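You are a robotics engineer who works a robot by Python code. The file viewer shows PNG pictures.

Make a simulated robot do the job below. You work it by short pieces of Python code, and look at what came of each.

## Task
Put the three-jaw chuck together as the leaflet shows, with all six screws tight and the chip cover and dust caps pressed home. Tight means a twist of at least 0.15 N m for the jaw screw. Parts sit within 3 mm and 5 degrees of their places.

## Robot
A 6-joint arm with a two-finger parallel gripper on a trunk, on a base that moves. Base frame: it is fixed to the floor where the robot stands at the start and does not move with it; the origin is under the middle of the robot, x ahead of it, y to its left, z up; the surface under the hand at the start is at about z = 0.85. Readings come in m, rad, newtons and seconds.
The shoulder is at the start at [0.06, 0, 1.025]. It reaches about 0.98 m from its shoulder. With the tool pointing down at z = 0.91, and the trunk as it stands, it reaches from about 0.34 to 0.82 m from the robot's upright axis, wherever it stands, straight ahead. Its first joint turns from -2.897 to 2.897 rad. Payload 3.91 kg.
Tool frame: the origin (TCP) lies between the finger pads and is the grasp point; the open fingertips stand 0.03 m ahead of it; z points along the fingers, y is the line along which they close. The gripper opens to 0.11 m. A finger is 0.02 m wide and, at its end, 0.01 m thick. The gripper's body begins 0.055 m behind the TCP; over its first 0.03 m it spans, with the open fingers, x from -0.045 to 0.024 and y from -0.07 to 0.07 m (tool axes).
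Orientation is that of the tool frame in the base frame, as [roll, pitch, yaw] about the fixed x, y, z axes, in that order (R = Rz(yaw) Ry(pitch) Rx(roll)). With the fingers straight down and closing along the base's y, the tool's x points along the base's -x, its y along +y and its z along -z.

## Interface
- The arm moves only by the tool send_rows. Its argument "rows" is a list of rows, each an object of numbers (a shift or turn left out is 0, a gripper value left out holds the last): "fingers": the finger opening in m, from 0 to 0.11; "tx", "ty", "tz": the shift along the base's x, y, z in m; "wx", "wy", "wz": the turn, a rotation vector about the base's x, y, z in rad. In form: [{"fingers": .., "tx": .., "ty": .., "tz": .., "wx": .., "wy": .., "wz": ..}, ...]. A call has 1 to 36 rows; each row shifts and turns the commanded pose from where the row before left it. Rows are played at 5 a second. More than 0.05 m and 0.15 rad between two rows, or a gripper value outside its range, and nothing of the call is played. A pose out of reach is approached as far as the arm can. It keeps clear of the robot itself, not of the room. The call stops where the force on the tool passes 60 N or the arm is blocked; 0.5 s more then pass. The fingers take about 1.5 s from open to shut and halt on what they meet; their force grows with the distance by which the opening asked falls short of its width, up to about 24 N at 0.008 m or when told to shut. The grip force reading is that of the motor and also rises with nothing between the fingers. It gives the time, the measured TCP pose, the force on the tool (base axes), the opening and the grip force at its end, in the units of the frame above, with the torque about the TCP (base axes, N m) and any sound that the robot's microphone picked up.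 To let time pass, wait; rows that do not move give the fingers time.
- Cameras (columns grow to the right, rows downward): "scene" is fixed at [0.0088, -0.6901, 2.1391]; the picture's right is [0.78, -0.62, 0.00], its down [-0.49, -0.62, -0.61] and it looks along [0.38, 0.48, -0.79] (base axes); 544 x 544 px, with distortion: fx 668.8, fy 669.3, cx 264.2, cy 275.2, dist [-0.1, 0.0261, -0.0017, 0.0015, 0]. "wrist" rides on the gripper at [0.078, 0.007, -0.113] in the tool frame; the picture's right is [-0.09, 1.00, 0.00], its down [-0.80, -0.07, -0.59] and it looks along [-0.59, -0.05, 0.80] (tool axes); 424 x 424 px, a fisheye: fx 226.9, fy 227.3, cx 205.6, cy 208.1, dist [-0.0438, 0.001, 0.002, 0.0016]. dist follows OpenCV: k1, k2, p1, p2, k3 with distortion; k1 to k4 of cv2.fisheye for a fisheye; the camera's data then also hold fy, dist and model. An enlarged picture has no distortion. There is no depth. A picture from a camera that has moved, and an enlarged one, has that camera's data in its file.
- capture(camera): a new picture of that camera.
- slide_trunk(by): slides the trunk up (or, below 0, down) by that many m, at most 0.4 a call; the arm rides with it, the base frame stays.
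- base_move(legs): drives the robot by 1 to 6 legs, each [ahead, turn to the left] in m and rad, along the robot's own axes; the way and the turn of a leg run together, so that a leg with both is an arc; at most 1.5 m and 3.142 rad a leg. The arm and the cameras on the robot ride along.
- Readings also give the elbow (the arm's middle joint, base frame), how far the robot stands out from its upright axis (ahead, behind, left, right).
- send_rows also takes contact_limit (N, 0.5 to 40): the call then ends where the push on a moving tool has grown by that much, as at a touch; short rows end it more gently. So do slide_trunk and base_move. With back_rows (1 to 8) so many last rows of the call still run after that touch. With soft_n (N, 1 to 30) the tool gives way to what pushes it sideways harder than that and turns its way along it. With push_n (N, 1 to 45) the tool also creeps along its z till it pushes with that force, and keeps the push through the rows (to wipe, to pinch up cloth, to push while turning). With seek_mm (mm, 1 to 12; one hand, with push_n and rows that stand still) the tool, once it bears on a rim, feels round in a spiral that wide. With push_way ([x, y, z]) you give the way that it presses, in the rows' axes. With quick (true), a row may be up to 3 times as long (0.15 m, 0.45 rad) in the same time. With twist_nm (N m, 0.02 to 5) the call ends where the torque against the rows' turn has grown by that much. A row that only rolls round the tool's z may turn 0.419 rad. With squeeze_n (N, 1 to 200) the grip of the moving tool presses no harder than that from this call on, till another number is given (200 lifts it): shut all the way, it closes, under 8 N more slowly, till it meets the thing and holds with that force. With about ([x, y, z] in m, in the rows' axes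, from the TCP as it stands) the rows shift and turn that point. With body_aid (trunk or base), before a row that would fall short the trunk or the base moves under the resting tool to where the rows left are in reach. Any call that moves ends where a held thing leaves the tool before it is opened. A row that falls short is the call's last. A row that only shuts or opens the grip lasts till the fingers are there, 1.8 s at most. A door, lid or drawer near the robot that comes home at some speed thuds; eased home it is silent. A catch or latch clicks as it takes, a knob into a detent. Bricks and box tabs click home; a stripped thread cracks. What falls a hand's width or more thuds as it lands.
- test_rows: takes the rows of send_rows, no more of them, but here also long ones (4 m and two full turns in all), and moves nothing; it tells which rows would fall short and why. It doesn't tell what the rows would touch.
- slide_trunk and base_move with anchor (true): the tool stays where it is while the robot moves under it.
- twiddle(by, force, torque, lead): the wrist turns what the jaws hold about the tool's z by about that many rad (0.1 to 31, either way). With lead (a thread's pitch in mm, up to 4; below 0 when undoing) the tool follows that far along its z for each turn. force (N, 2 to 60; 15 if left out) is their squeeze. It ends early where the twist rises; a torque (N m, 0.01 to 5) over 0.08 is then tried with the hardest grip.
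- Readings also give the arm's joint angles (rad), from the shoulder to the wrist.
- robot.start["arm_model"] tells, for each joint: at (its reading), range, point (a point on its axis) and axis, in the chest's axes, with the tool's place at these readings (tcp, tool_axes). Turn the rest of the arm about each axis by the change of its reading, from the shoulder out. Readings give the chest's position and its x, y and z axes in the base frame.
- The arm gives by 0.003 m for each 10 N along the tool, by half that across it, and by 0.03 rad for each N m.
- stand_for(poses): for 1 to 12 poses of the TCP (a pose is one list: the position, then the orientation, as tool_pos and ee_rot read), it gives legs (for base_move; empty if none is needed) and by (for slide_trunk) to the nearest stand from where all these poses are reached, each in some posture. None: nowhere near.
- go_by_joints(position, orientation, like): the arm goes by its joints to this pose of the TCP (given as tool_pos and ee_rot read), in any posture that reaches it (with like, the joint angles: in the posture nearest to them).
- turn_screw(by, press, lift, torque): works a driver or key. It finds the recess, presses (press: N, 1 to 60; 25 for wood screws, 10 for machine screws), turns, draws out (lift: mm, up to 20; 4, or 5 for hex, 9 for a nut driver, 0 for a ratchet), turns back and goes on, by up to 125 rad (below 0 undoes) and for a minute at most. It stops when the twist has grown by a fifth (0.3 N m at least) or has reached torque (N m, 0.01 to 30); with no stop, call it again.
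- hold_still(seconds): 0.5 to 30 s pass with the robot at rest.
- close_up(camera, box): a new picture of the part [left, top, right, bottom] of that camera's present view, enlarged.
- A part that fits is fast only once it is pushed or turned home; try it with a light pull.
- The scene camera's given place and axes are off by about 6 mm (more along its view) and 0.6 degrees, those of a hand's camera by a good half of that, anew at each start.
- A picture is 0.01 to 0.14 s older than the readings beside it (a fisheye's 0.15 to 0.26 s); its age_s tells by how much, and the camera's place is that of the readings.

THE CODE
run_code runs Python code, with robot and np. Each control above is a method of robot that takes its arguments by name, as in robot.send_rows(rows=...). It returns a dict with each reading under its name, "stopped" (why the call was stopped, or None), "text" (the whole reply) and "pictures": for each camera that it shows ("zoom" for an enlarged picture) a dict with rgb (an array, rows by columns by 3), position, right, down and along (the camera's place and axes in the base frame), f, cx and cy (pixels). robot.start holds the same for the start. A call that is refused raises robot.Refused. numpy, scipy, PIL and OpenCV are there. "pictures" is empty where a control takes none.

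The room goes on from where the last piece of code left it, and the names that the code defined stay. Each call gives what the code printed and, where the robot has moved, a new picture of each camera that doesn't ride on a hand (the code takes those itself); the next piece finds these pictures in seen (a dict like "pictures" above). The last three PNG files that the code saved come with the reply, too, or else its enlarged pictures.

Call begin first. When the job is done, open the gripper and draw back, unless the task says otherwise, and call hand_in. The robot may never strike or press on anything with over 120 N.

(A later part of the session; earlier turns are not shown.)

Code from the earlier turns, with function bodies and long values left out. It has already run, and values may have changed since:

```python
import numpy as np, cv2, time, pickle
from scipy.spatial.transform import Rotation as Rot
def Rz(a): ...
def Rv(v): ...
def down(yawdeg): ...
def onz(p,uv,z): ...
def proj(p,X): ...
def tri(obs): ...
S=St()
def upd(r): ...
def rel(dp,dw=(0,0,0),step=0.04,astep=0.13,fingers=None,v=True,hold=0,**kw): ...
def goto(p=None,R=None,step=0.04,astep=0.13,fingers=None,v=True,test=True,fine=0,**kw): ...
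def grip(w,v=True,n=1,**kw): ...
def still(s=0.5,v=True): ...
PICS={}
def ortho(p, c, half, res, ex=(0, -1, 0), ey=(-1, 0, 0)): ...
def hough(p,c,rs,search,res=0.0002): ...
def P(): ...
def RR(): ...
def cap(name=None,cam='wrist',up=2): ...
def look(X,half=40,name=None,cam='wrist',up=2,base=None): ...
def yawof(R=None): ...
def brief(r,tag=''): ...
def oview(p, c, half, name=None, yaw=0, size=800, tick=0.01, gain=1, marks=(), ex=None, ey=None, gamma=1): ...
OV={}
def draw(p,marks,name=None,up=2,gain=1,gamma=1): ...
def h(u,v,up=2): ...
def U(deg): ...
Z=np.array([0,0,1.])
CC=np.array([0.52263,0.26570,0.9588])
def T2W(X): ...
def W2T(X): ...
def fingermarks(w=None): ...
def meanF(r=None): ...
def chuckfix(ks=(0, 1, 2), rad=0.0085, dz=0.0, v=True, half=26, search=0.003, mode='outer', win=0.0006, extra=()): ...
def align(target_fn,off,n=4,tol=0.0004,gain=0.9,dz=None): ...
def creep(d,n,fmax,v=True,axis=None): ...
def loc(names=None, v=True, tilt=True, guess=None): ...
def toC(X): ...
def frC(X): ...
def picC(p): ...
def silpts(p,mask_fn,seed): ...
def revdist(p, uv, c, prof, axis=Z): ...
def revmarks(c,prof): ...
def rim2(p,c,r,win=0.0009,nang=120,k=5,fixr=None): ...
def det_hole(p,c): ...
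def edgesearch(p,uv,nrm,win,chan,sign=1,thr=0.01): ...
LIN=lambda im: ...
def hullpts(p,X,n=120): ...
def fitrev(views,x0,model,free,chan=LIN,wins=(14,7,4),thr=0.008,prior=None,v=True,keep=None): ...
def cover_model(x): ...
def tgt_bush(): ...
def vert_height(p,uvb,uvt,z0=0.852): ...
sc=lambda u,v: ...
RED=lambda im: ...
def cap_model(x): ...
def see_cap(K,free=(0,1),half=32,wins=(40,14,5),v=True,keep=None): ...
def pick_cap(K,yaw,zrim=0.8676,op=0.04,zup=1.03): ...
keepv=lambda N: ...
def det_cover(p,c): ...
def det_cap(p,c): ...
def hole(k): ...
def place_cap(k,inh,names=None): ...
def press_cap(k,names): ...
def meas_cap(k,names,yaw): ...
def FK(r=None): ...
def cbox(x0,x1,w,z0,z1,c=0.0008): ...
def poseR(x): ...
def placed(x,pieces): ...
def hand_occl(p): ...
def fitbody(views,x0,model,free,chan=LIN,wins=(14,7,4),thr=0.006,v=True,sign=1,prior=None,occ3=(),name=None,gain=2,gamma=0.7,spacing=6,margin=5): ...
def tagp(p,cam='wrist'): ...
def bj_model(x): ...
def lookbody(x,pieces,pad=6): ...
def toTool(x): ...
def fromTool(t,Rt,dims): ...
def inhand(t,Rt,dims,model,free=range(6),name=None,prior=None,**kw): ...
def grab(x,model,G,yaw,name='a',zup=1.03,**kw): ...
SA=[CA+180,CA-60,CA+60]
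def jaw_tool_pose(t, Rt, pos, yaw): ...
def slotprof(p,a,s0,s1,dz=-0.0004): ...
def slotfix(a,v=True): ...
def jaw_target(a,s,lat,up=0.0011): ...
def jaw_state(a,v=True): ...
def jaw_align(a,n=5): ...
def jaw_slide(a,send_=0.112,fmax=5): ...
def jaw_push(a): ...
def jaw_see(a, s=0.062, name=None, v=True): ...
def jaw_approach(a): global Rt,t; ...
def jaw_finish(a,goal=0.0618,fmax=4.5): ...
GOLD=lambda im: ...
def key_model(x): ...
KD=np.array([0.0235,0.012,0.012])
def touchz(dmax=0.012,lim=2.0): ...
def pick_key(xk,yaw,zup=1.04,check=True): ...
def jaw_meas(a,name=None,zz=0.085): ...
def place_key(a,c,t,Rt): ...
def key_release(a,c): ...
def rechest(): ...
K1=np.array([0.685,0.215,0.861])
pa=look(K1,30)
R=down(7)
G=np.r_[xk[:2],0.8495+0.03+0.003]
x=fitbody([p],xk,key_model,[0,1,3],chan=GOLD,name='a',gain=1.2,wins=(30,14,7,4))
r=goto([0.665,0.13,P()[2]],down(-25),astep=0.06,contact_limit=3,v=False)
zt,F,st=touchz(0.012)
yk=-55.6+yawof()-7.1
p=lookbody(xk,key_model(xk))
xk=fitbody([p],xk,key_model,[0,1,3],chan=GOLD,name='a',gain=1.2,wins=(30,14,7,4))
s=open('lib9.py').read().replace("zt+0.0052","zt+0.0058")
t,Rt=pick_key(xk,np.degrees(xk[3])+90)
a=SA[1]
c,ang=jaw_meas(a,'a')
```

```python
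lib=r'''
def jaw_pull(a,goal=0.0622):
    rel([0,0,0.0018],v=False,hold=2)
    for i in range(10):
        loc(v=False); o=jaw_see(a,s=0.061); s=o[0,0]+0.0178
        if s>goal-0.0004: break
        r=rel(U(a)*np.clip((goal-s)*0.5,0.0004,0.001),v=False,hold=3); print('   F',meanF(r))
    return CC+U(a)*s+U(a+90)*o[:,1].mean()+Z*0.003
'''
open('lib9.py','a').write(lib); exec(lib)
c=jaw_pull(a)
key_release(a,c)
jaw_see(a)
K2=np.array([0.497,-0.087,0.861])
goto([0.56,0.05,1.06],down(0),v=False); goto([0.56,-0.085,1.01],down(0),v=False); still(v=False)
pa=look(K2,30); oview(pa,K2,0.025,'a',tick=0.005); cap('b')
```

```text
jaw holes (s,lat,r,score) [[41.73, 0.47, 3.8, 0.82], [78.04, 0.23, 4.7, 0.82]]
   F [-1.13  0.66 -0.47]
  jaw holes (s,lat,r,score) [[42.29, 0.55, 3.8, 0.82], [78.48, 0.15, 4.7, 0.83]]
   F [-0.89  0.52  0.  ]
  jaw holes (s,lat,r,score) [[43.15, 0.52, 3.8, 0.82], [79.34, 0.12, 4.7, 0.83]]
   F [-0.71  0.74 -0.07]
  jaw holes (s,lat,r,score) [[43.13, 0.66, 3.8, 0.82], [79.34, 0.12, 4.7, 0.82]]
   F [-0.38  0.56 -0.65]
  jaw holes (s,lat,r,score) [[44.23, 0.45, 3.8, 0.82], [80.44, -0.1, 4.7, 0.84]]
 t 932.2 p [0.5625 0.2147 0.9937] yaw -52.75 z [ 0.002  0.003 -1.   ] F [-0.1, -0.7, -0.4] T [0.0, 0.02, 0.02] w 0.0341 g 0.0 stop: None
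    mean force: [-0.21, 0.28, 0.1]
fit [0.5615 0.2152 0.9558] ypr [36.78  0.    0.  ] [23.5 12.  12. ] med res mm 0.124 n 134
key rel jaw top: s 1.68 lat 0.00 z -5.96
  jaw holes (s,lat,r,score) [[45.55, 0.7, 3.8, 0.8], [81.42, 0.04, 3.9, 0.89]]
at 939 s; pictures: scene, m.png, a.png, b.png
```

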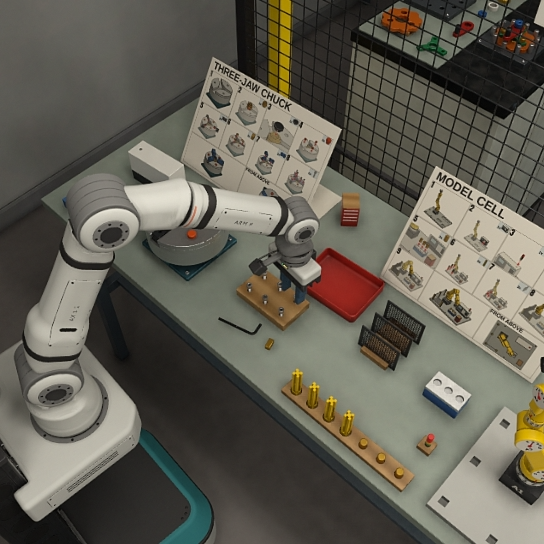

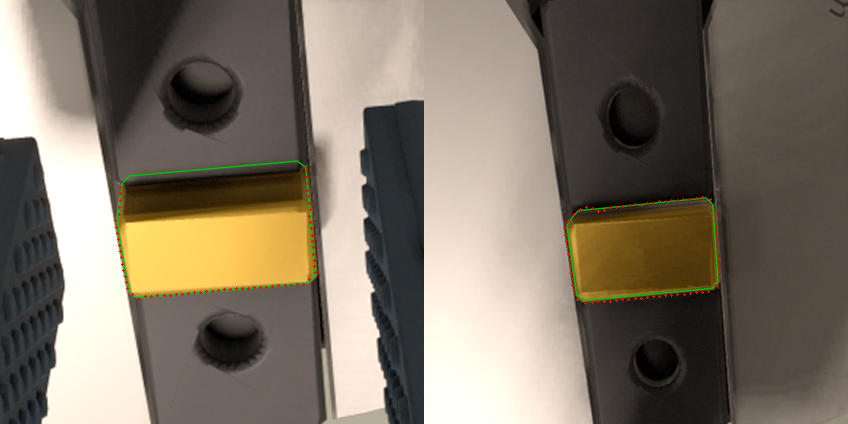

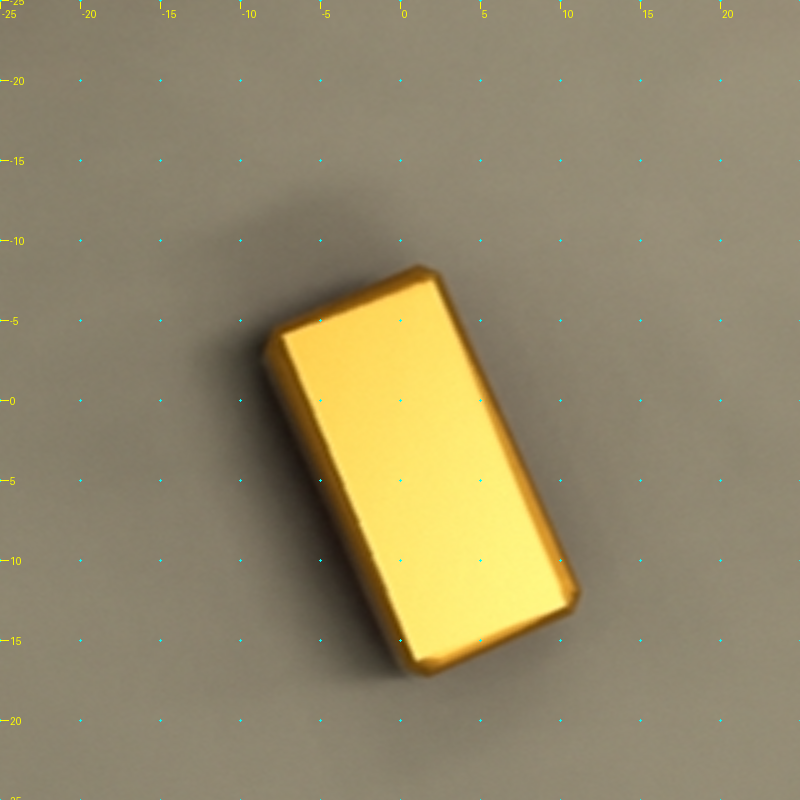

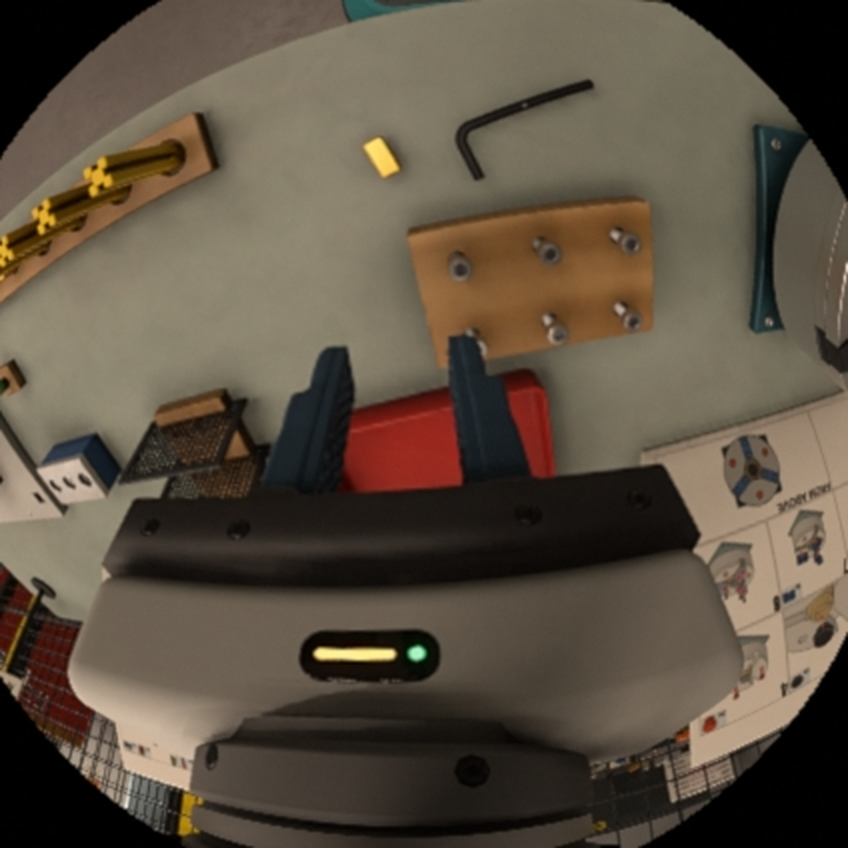

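```python
print('rack corner',onz(PICS['b'],h(410,232),0.868))
c=OV['a']['to'](425,472)
xk=np.r_[c[:2],0.8495,np.radians(21.8),0,0,KD]; xk=fitbody([pa],xk,key_model,[0,1,3],chan=GOLD)
goto([0.5,-0.085,1.03],down(60),v=False)
t,Rt=pick_key(xk,np.degrees(xk[3])+90,zup=1.06)
a=SA[0]
goto([0.44,0.15,1.06],down(150),v=False)
c,ang=jaw_meas(a,'a'); print(c,ang)
kz=place_key(a,c,t,Rt)
```

```text
rack corner [ 0.5377 -0.0779  0.868 ]
fit [ 0.4926 -0.0885  0.8495] ypr [24.42  0.    0.  ] [23.5 12.  12. ] med res mm 0.130 n 57
fit [ 0.492  -0.0899  0.8495] ypr [24.02  0.    0.  ] [23.5 12.  12. ] med res mm 0.111 n 103
fine 1 p [ 0.4928 -0.0897  0.8868] err mm [0.79 0.29 0.76] mrad [ 2.7  4.9 -6.7]
 t 954.8 p [ 0.4929 -0.0898  0.8785] yaw 113.92 z [-0.004  0.003 -1.   ] F [0.0, 0.1, 1.2] T [-0.01, 0.0, 0.03] w 0.0378 g 0.0 stop: stopped in row 10: the force on the tool changed by as much as was asked; the commanded pose now lies on the row's line, as far along as the tool got
    stopped in row 10: the force on the tool changed by as much as was asked; the commanded pose now lies on the row's line, as far along as the tool got
table at 0.8486 F 0.3 True
fine 2 p [ 0.4925 -0.0903  0.885 ] err mm [ 0.51 -0.33  0.66] mrad [-2.7 -2.7  1.3]
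 t 958.9 p [ 0.4922 -0.0892  0.8845] yaw 114.50 z [ 0.003 -0.003 -1.   ] F [-0.2, 0.6, -0.2] T [0.03, -0.01, -0.01] w 0.023 g 24.1 stop: None
    mean force: [-0.14, 0.03, 0.2]
fit [ 0.4922 -0.0893  1.0229] ypr [-155.66    0.     -0.13] [23.5 12.  12. ] med res mm 0.052 n 69
  in hand mm [-0.06 -0.01 35.97] rel ypr [89.86  0.    0.  ]
  loc d [ 0.6  -1.11  0.26] rot [ 0.   0.  -0.8] res 0.00 [('c2', 10.5, 1.0), ('c1', 10.5, 1.0)]
  jaw holes (s,lat,r,score) [[43.19, 0.0, 4.7, 0.86], [79.22, 0.2, 4.7, 0.81]]
[0.4619 0.2577 0.9618] 187.71569144116816
  loc d [-0.46 -0.45 -0.4 ] rot [ 0.  -0.   0.4] res 0.00 [('c2', 10.5, 1.0), ('c1', 10.5, 1.0)]
  loc d [ 0.36 -0.45  0.77] rot [-0.   0.  -0.4] res 0.01 [('c2', 10.5, 1.0), ('c1', 10.5, 1.0)]
  align d mm [-0.87  1.42  0.  ] gap 2.3
  loc d [ 0.05 -0.33 -0.04] rot [0.  0.  1.2] res 0.00 [('c2', 10.5, 1.0), ('c1', 10.5, 1.0)]
  align d mm [ 0.17 -0.79  0.  ] gap 2.2
  loc d [ 0.22 -0.51  0.12] rot [0. 0. 0.] res 0.00 [('c2', 10.5, 1.0), ('c1', 10.5, 1.0)]
  align d mm [-0.17  0.76  0.  ] gap 2.9
  loc d [ 0.04 -0.84  0.2 ] rot [0.  0.  0.8] res 0.00 [('c2', 10.5, 1.0), ('c1', 10.5, 1.0)]
  align d mm [ 0.46 -0.12  0.  ] gap 2.6
enters at 0.9980 seats at 0.9915 yaw -359.6436691391257
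   p [0.4619 0.2571 0.9996] F [-0.03  0.   -0.33] w 0.023 []
   p [0.4619 0.2572 0.9985] F [ 0.25 -0.02 -0.23] w 0.023 []
   p [0.4616 0.2571 0.997 ] F [-0.15  0.08 -0.48] w 0.023 []
   p [0.4624 0.2574 0.9961] F [ 0.28 -0.14  0.  ] w 0.023 []
   p [0.4615 0.257  0.9945] F [ 0.6  -0.26 -0.21] w 0.023 []
   p [0.4609 0.2576 0.993 ] F [ 1.19  0.11 -0.22] w 0.023 []
   p [0.4611 0.2578 0.9917] F [ 0.5   0.01 -0.27] w 0.023 []
   p [0.4612 0.2579 0.9918] F [-0.23 -0.1   2.66] w 0.023 []
  loc d [-0.23 -0.18  0.3 ] rot [0.  0.  0.6] res 0.00 [('c2', 10.5, 1.0), ('c1', 10.5, 1.0)]
key rel jaw top: s 0.38 lat -0.48 z -6.26
at 979 s; pictures: scene, a.png, b.png
```

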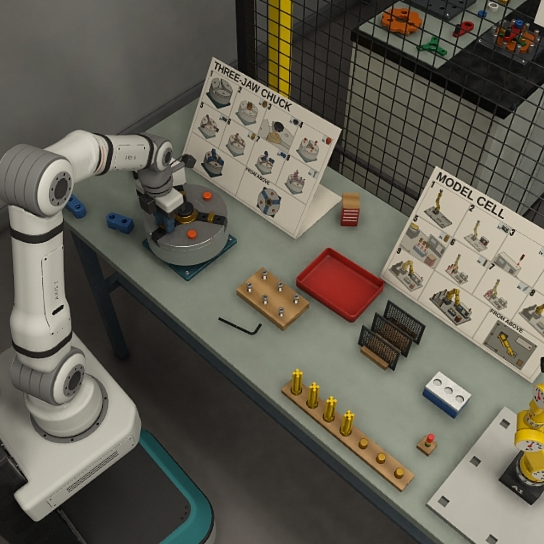

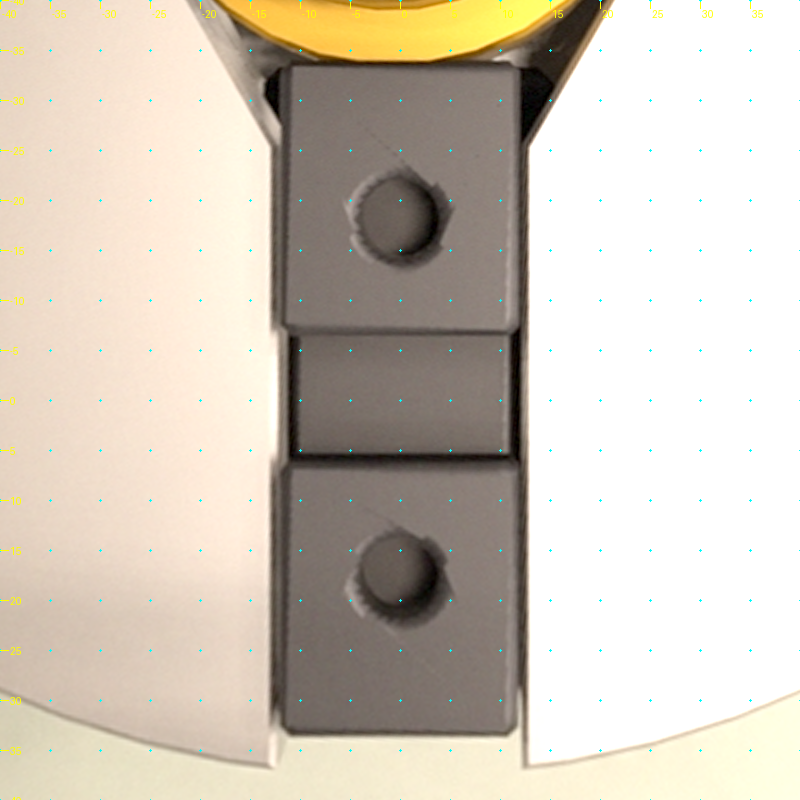

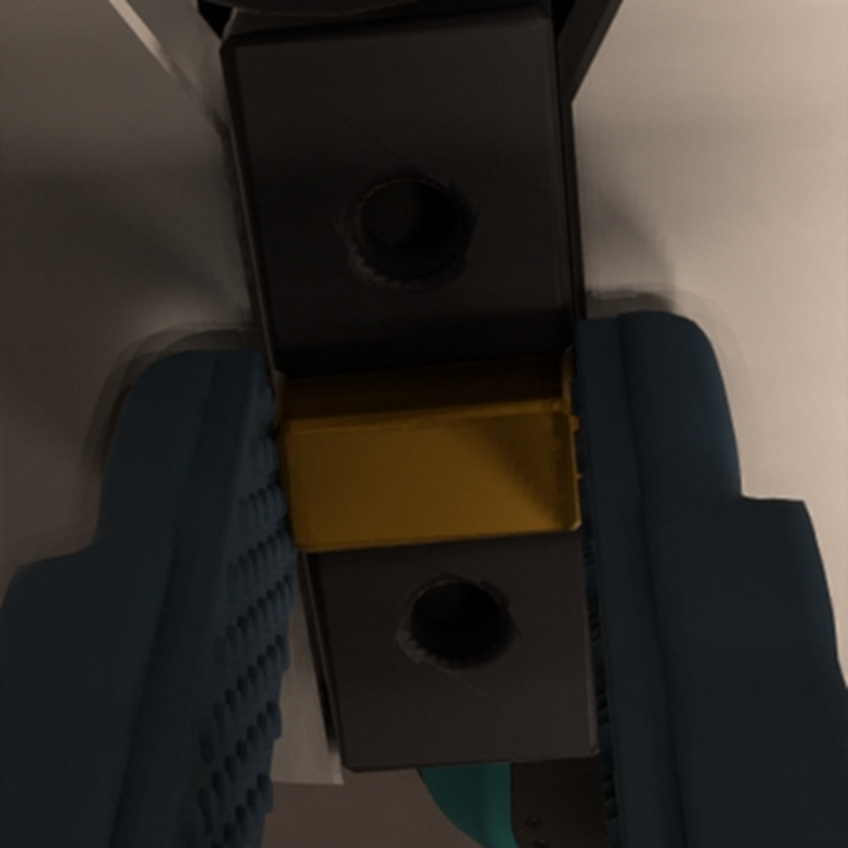

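```python
c=jaw_pull(a,goal=0.0615)
key_release(a,c)
jaw_see(a)
T1=np.array([0.421,0.424,0.885])
goto([0.44,0.33,1.06],down(140),v=False); goto([0.39,0.49,1.03],down(116),v=False); still(v=False)
pa=look(T1,50); oview(pa,T1,0.05,'a',gain=1.5)
goto([0.36,0.42,1.03],down(30),v=False); goto([0.335,0.385,0.99],down(26)@Rv([0,np.radians(-15),0]),v=False); still(v=False)
grip(0.1,v=False)
pb=look(T1-Z*0.015,48); draw(pb,[],'b',gain=1.8,gamma=0.8);
```

```text
jaw holes (s,lat,r,score) [[43.3, -0.04, 4.7, 0.74], [79.01, 0.1, 3.9, 0.86]]
   F [ 0.1   0.11 -0.17]
  jaw holes (s,lat,r,score) [[43.2, -0.03, 4.7, 0.74], [79.45, 0.34, 4.4, 0.78]]
   F [ 0.07 -0.24 -0.35]
  jaw holes (s,lat,r,score) [[42.84, 0.32, 4.3, 0.7], [78.91, 0.11, 3.9, 0.78]]
   F [ 0.92  0.13 -0.65]
  jaw holes (s,lat,r,score) [[43.99, -0.13, 4.7, 0.74], [79.81, -0.01, 4.0, 0.79]]
 t 983.7 p [0.46   0.2587 0.9939] yaw -172.19 z [ 0.003  0.002 -1.   ] F [-0.2, -0.5, -0.2] T [0.0, 0.02, 0.01] w 0.0342 g 0.0 stop: None
    mean force: [0.12, 0.02, -0.03]
fit [0.4596 0.2571 0.9548] ypr [277.82   0.     0.  ] [23.5 12.  12. ] med res mm 0.110 n 134
key rel jaw top: s 1.77 lat 0.49 z -6.95
  jaw holes (s,lat,r,score) [[45.1, -0.04, 4.7, 0.86], [81.1, -0.04, 4.7, 0.84]]
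at 996 s; pictures: scene, m.png, a.png, b.png
```

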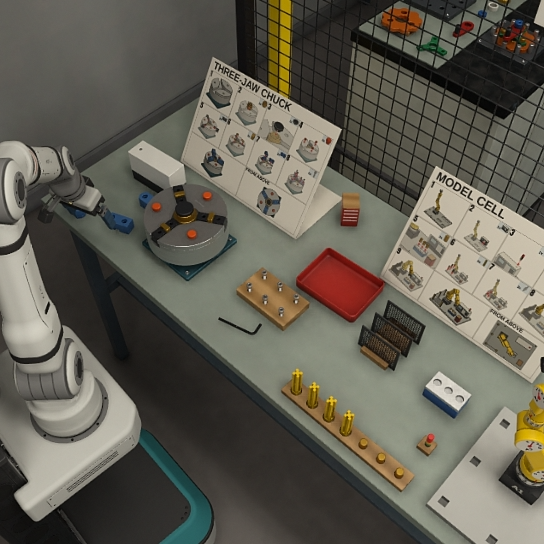

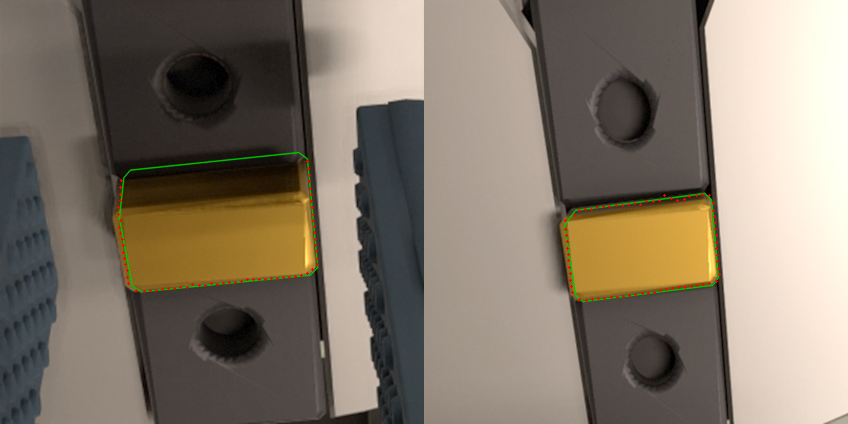

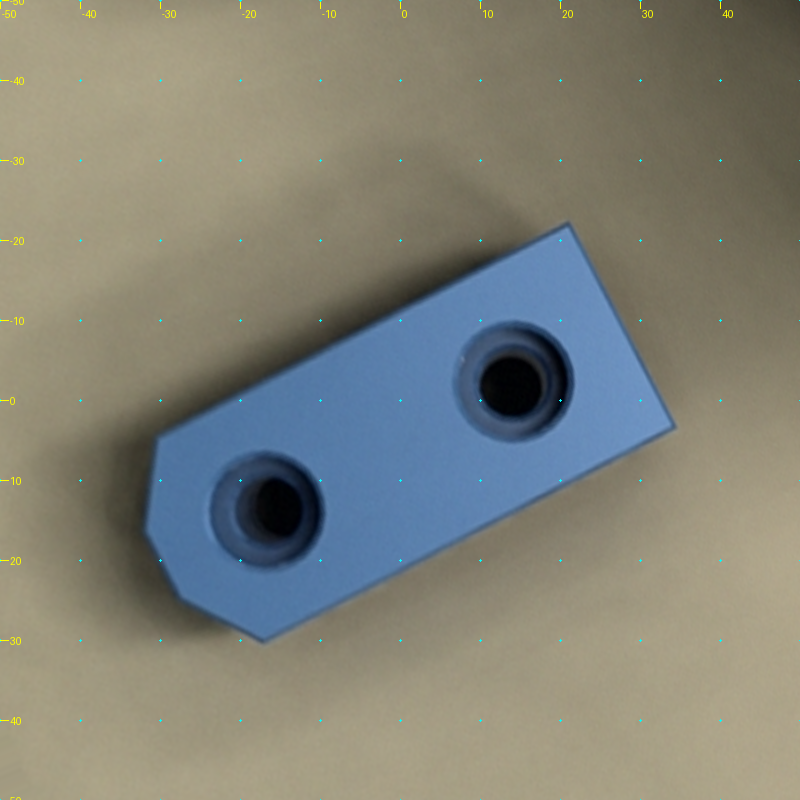

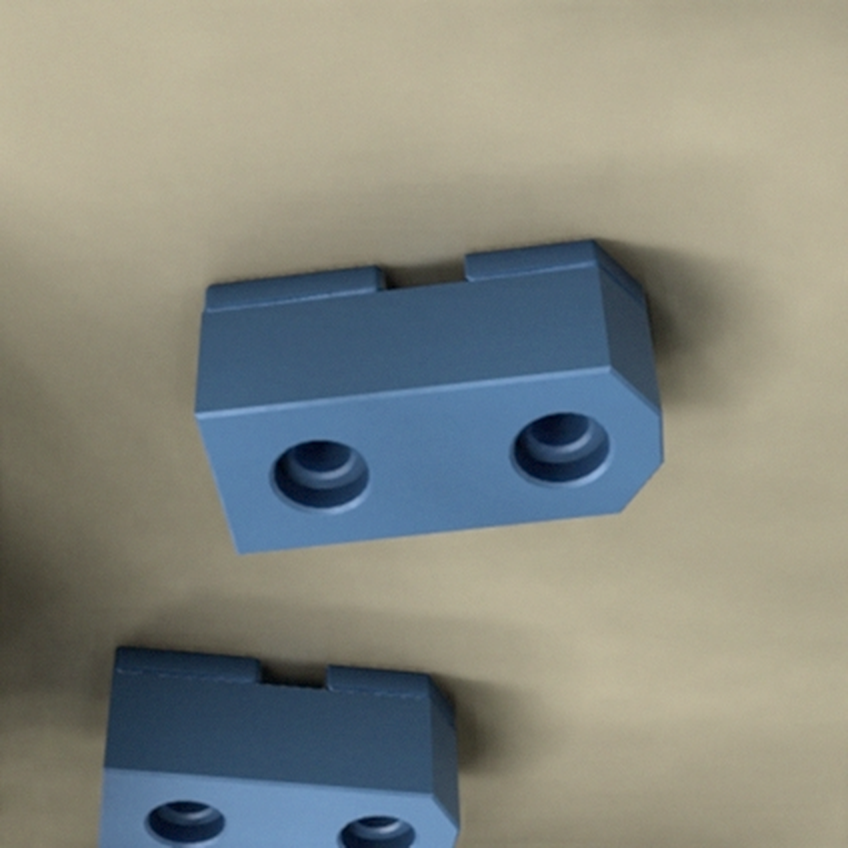

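```python
lib=r'''
BLUE=lambda im: -(im[...,2]-im[...,0])/(np.maximum(im[...,0]+im[...,2],0)+25)
def prism(poly,z0,z1,c=0.0005):
    poly=np.array(poly); cen=poly.mean(0); V=[]
    n=len(poly); ins=[]
    for i in range(n):
        e1=poly[i]-poly[i-1]; e2=poly[(i+1)%n]-poly[i]
        n1=np.array([-e1[1],e1[0]])/np.linalg.norm(e1); n2=np.array([-e2[1],e2[0]])/np.linalg.norm(e2)
        if n1@(cen-poly[i])<0: n1=-n1
        if n2@(cen-poly[i])<0: n2=-n2
        ins.append(poly[i]+c*(n1+n2)/(1+n1@n2))
    for q,i_ in zip(poly,ins): V+=[(*q,z0+c),(*q,z1-c),(*i_,z0),(*i_,z1)]
    return np.array(V)
def tj_model(x):
    # origin: underside, midway between the holes; +x is outward (rear), nose at -x
    Ln,Lr,W,H,cx,wn=x[6:12]; g=0.0065; gd=0.006
    nose=[(-Ln,-wn/2),(-Ln+cx,-W/2)]; nose2=[(-Ln+cx,W/2),(-Ln,wn/2)]
    return [prism(nose+[(Lr,-W/2),(Lr,W/2)]+nose2,gd,H),prism(nose+[(-g,-W/2),(-g,W/2)]+nose2,0,gd+0.002),prism([(g,-W/2),(Lr,-W/2),(Lr,W/2),(g,W/2)],0,gd+0.002)]
'''
open('lib9.py','a').write(lib); exec(lib)
to=OV['a']['to']
Xn,e1=tri([(pa,proj(pa,to(267,510))),(pb,h(561,449))]); Xr,e2=tri([(pa,proj(pa,to(513,381))),(pb,h(321,477))]); print(Xn,Xr,e1,e2,np.linalg.norm(Xn-Xr))
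c=(Xn+Xr)/2; yaw=np.arctan2(*(Xr-Xn)[[1,0]])
xt=np.r_[c[:2],0.8495,yaw,0,0,0.032,0.034,0.029,c[2]-0.8495,0.0075,0.010]
xt=fitbody([pa,pb],xt,tj_model,[0,1,2,3,6,8,9,10,11],chan=BLUE,name='m',gain=1.3,wins=(25,14,7,4))
for p in (pa,pb):
    R_=poseR(xt)
    for o in(-0.018,0.018):
        cc=xt[:3]+R_@[o,0,xt[9]]; b=hough(p,cc,np.arange(0.007,0.0085,0.0001),0.003,res=0.0001); print(((b[1]-xt[:3])@R_*1000).round(2),b[2],b[0])
```

```text
[0.4073 0.4408 0.8799] [0.4237 0.4092 0.8801] [np.float64(0.0004392162810872403), np.float64(0.0004392162810870863)] [np.float64(0.0006511306164744747), np.float64(0.0006511306164745118)] 0.03561001096847378
fit [0.4159 0.4248 0.8506] ypr [-62.48   0.     0.  ] [32.81 34.   30.13 29.07  7.17 10.06] med res mm 0.073 n 200
[-18.63  -0.12  29.07] 0.0075000000000000015 0.97169167
[16.7  -0.11 29.07] 0.007800000000000002 0.98360896
[-17.74  -0.59  29.07] 0.0071 0.9887577
[18.04 -0.58 29.07] 0.0071 0.9886621
at 996 s; pictures: m.png
```

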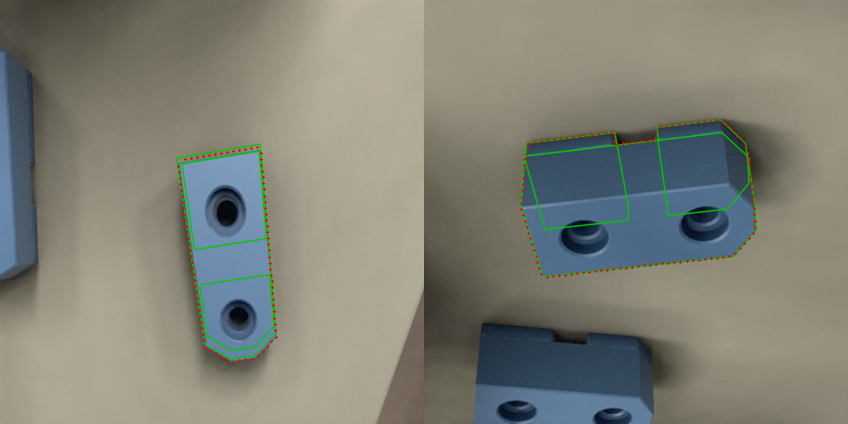

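```python
TJ=np.array([0.0331,0.0337,0.0299,0.030,0.0072,0.0101])
for p in(pa,pb): fitbody([p],np.r_[xt[:2],0.8495,xt[3:6],TJ],tj_model,[0,1,3,6,8,9,10,11],chan=BLUE,prior={9:0.001})
xt=np.r_[xt[:2],0.8495,xt[3:6],TJ]
ya=np.degrees(xt[3])
goto([0.37,0.42,1.04],down(0),v=False); grip(0.048,v=False)
G=xt[:3]+Z*(0.012+0.03)
goto(np.r_[G[:2],1.02],down(ya),v=False)
r=goto(G+Z*0.035,down(ya),step=0.008,contact_limit=3,v=False); assert not r['stopped']; still(v=False)
p=lookbody(xt,tj_model(xt)); x1=fitbody([p],xt,tj_model,[0,1,2,3],chan=BLUE,name='a',gain=1.3,prior={2:0.001})
assert np.linalg.norm(x1[:2]-xt[:2])<0.003 and S.fitres<0.2
ya=np.degrees(x1[3]); G=np.r_[x1[:2],0.8495]+Z*0.042
t,Rt=grab(x1,tj_model,G,ya,zup=1.05,chan=BLUE,gain=1.3)
t,Rt,x=inhand(t,Rt,TJ,tj_model,chan=BLUE,gain=1.3,name='b',prior={2:0.0007,4:0.01,5:0.01})
```

```text
fit [0.4154 0.4257 0.8495] ypr [-62.47   0.     0.  ] [33.24 33.7  30.16 30.04  7.18 10.09] med res mm 0.002 n 91
fit [0.4166 0.4246 0.8495] ypr [-62.47   0.     0.  ] [33.27 33.7  29.42 30.02  7.24  9.35] med res mm 0.018 n 113
fit [0.4158 0.4249 0.8496] ypr [-62.62   0.     0.  ] [33.1 33.7 29.9 30.   7.2 10.1] med res mm 0.049 n 153
fine 1 p [0.4159 0.4255 0.8918] err mm [0.17 0.6  0.3 ] mrad [2.1 0.1 2.5]
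fit [0.4167 0.4257 0.85  ] ypr [-62.63   0.     0.  ] [33.1 33.7 29.9 30.   7.2 10.1] med res mm 0.052 n 134
 t 1010.9 p [0.4153 0.4257 0.8908] yaw -62.47 z [ 0.004 -0.004 -1.   ] F [0.1, 0.2, 0.5] T [0.03, 0.05, 0.01] w 0.0299 g 23.8 stop: None
    mean force: [-0.15, -0.15, 0.38]
fit [0.4156 0.4259 0.85  ] ypr [-62.74   0.     0.  ] [33.1 33.7 29.9 30.   7.2 10.1] med res mm 0.066 n 70
  at grip mm [ 0.24  0.31 40.86] rel ypr [-0.27  0.33 -0.09]
 t 1014.6 p [0.4154 0.4256 1.0488] yaw -62.59 z [-0.002  0.001 -1.   ] F [-0.5, -0.3, -1.1] T [0.0, -0.01, 0.01] w 0.0299 g 23.6 stop: None
    mean force: [-0.12, 0.12, -1.19]
fit [0.4156 0.4251 1.0062] ypr [-63.08  -0.25  -0.27] [33.1 33.7 29.9 30.   7.2 10.1] med res mm 0.038 n 72
  in hand mm [-0.61  0.01 42.61] rel ypr [-0.49 -0.39 -0.18]
at 1015 s; pictures: scene, a.png, b.png
```

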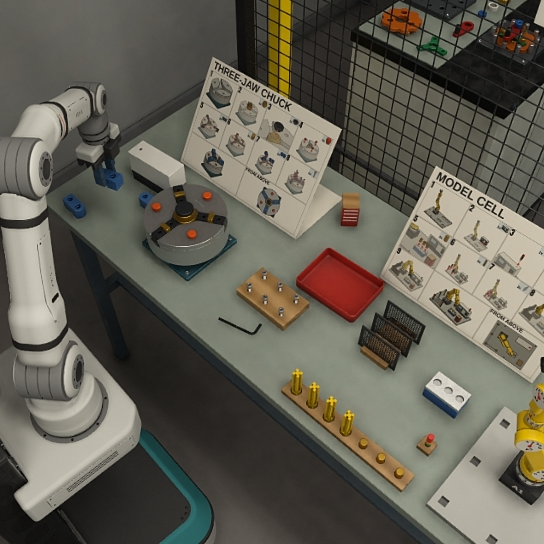

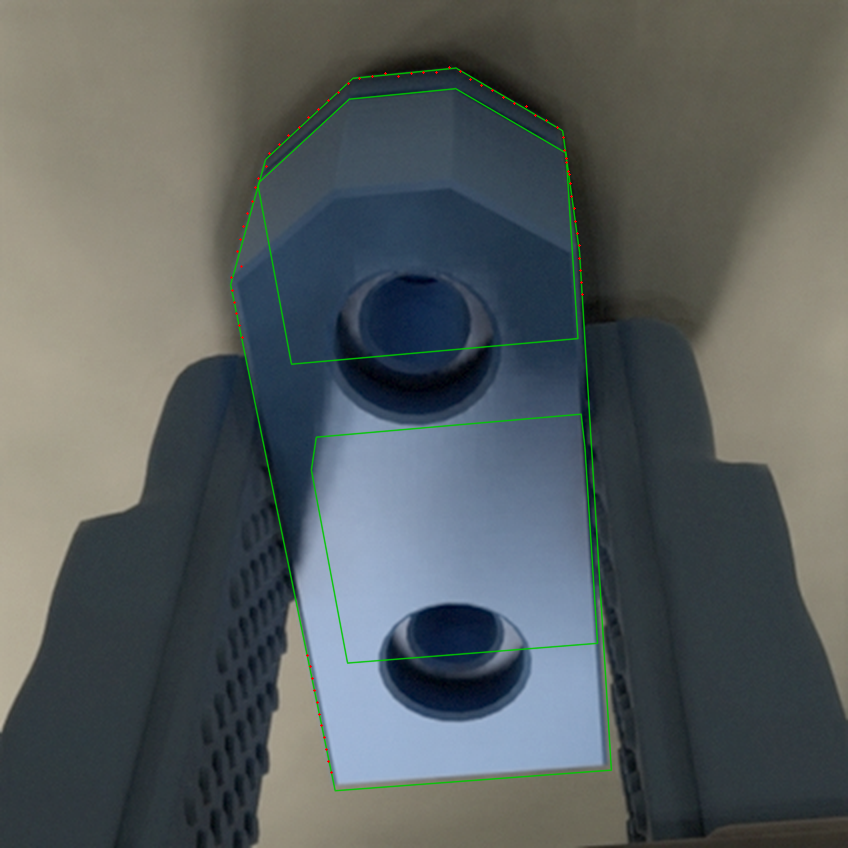

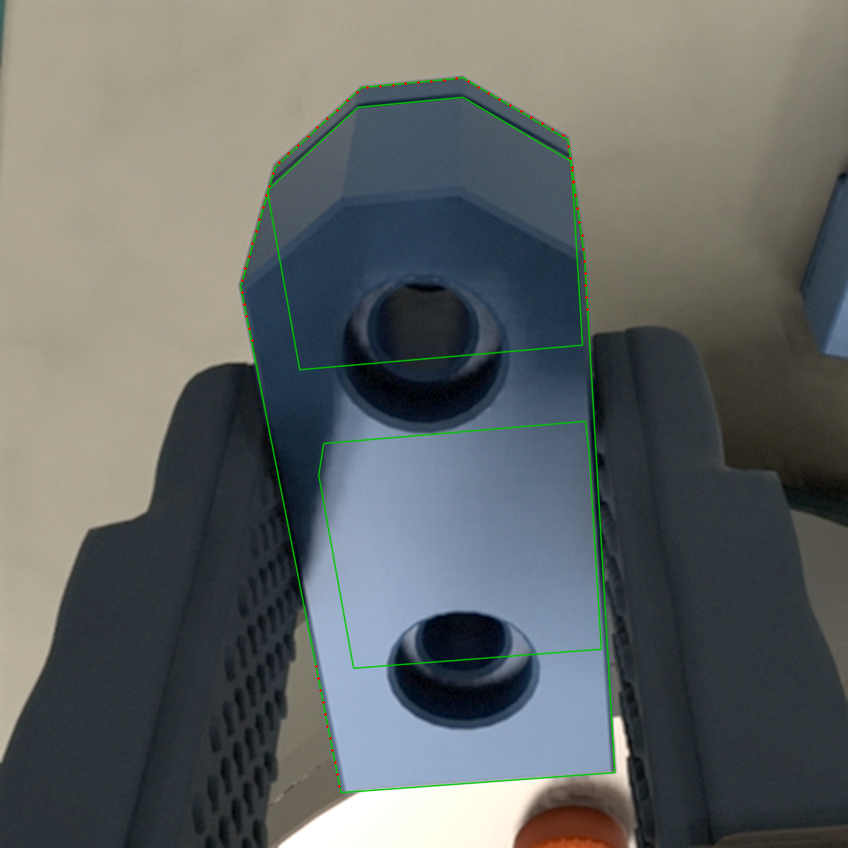

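```python
s=open('lib8.py').read().replace("for x in(-0.045,0.026) for y in(-0.08,0.08) for z in(-0.053,-0.062)","for x in(-0.045,0.0235) for y in(-0.08,0.08) for z in(-0.055,-0.062)"); open('lib8.py','w').write(s)
exec(s[s.index('def hand_occl'):s.index('def fitbody')])
lib=r'''
def key_meas(a,c):
    p=picC(look(frC(c),32)); x=np.r_[c-Z*0.0065,np.radians(a+90),0,0,KD]
    o=ortho(p,c+Z*0.0055,0.02,0.00005,U(a+90),U(a)); G_=-GOLD(o)
    prof=G_[:,260:540].mean(1); g=np.gradient(cv2.GaussianBlur(prof[:,None].astype(np.float32),(0,0),2)[:,0])
    ss=(np.arange(800)-400)*0.05
    print('  key edges s',ss[200:400][g[200:400].argmax()].round(2),ss[400:600][g[400:600].argmin()].round(2))
def place_tj(a,c,ang,t,Rt):
    def pose(z): 
        R=Rz(np.radians(ang))@Rt.T; return c+Z*z-R@t,R
    tp,R=pose(0.025)
    goto(tp,R,v=False); still(v=False)
    def tg():
        loc(); return frC(c)
    d=tg()-T2W(t)+Z*0.008
    rel(d,Rot.from_matrix(R@RR().T).as_rotvec(),step=0.004,contact_limit=3,hold=2,v=False)
    d,gap=align(tg,t,tol=0.0004,n=4)
    x=fromTool(t,Rt,TJ)
    z0=P()[2]; print('meets key at %.4f seats at %.4f'%(z0-gap+0.0055,z0-gap),'yaw err',(np.degrees(x[3])-ang+180)%360-180,'tilt',np.degrees(x[4:6]))
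    r=creep([0,0,-0.0012],14,2.5)
    return tj_state(a,c,ang,t,Rt)
def tj_state(a,c,ang,t,Rt):
    loc(); k=toC(T2W(t))-c; x=fromTool(t,Rt,TJ); ye=(np.degrees(x[3]-S.Tx[5])-ang+180)%360-180
    print('top jaw rel base: s %.2f lat %.2f z %.2f yaw %.2f'%(k@U(a)*1000,k@U(a+90)*1000,k[2]*1000,ye))
    return np.array([k@U(a),k@U(a+90),k[2]]),ye
'''
open('lib9.py','a').write(lib); exec(lib)
t,Rt,x=inhand(t,Rt,TJ,tj_model,chan=BLUE,gain=1.3,name='b',prior={2:0.0007,4:0.01,5:0.01})
a=SA[1]
goto([0.5,0.3,1.07],down(a),v=False)
c,ang=jaw_meas(a,'a',zz=0.09); print(c,ang); key_meas(a,c)
t,Rt,x=inhand(t,Rt,TJ,tj_model,chan=BLUE,gain=1.3,name='b',prior={2:0.0007,4:0.01,5:0.01})
```

```text
fit [0.4156 0.4251 1.006 ] ypr [-63.12  -0.15  -0.25] [33.1 33.7 29.9 30.   7.2 10.1] med res mm 0.040 n 95
  in hand mm [-0.63 -0.01 42.77] rel ypr [-0.53 -0.29 -0.17]
  loc d [-0.14  0.82  0.04] rot [-0.  -0.   0.2] res 0.00 [('c0', 10.5, 1.0), ('c2', 10.5, 1.0)]
  jaw holes (s,lat,r,score) [[45.49, 0.63, 3.8, 0.8], [81.48, 0.13, 3.9, 0.89]]
[0.5615 0.2155 0.9618] -53.395739033445864
  key edges s -5.55 6.7
fit [0.5931 0.1731 1.0047] ypr [-53.19  -1.24   0.07] [33.1 33.7 29.9 30.   7.2 10.1] med res mm 0.051 n 93
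  in hand mm [-0.67  0.03 42.28] rel ypr [-0.42 -1.31 -0.05]
at 1018 s; pictures: scene, a.png, b.png
```

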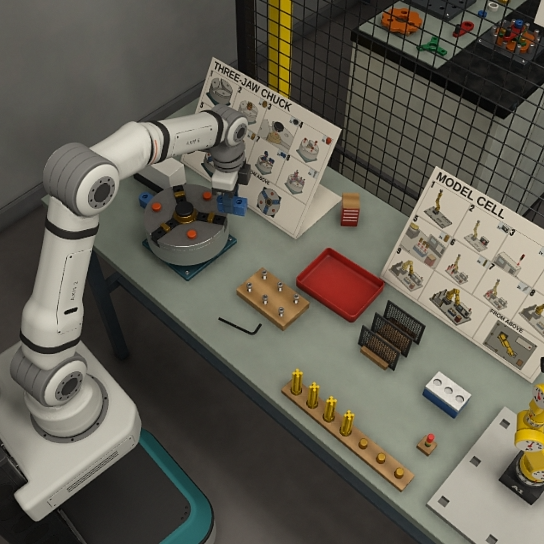

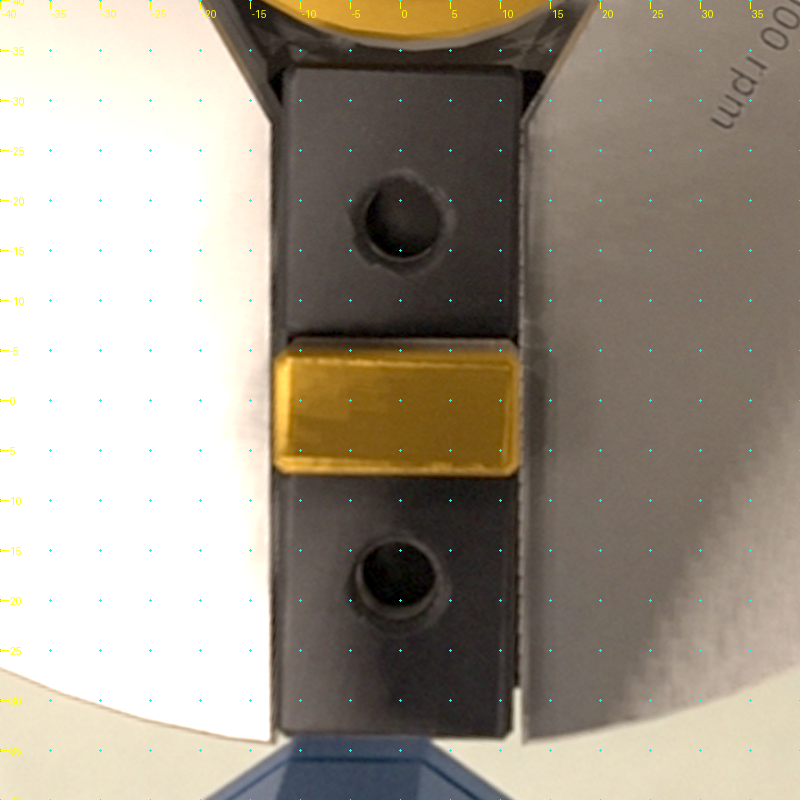

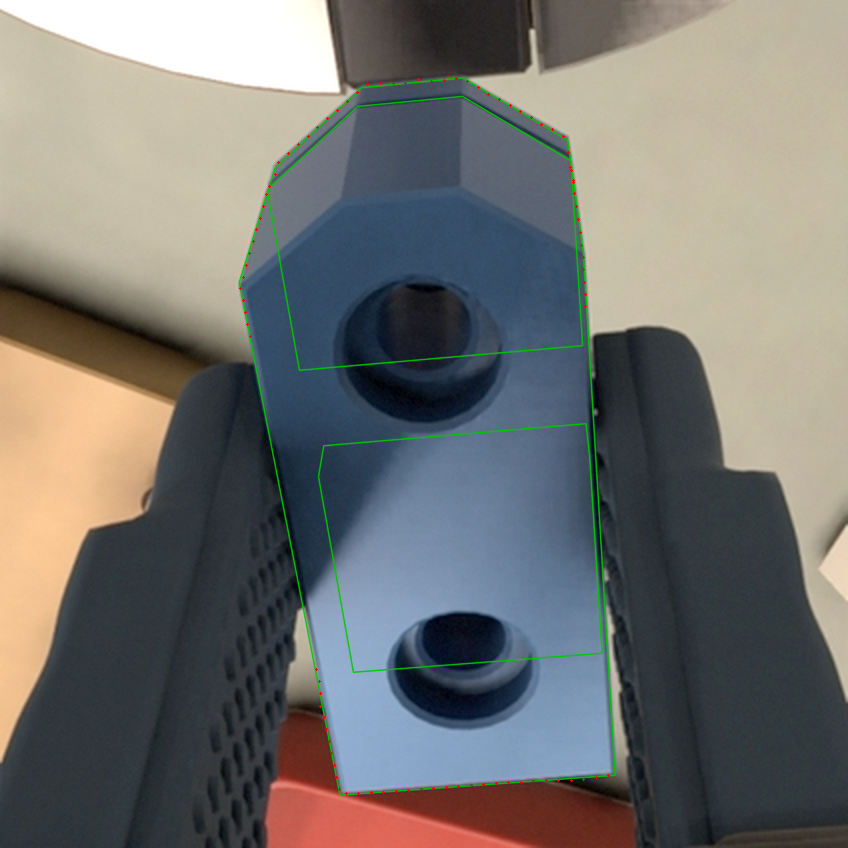

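```python
import inspect
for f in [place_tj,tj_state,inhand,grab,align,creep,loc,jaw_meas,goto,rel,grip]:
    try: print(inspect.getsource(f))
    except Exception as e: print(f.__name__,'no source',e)
print(P(),yawof() if True else None,a,c,ang,t,Rt)
```

```text
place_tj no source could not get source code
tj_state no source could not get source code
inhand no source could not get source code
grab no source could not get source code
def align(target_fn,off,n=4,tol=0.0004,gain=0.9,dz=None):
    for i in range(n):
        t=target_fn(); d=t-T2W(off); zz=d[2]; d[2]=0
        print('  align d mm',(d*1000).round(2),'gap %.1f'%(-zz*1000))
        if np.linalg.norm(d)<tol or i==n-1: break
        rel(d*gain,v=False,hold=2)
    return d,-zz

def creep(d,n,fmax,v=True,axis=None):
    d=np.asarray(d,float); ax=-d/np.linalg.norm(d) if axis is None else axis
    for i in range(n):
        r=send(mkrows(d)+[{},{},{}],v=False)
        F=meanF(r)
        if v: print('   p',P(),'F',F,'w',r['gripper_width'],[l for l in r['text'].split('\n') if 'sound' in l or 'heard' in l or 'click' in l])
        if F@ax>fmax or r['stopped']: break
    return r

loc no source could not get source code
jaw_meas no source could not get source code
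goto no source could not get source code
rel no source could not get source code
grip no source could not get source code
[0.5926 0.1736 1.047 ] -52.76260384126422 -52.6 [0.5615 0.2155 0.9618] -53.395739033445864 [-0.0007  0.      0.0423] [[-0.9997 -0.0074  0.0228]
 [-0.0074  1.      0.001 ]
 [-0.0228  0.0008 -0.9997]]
at 1018 s; pictures: none, as the robot has not moved
```

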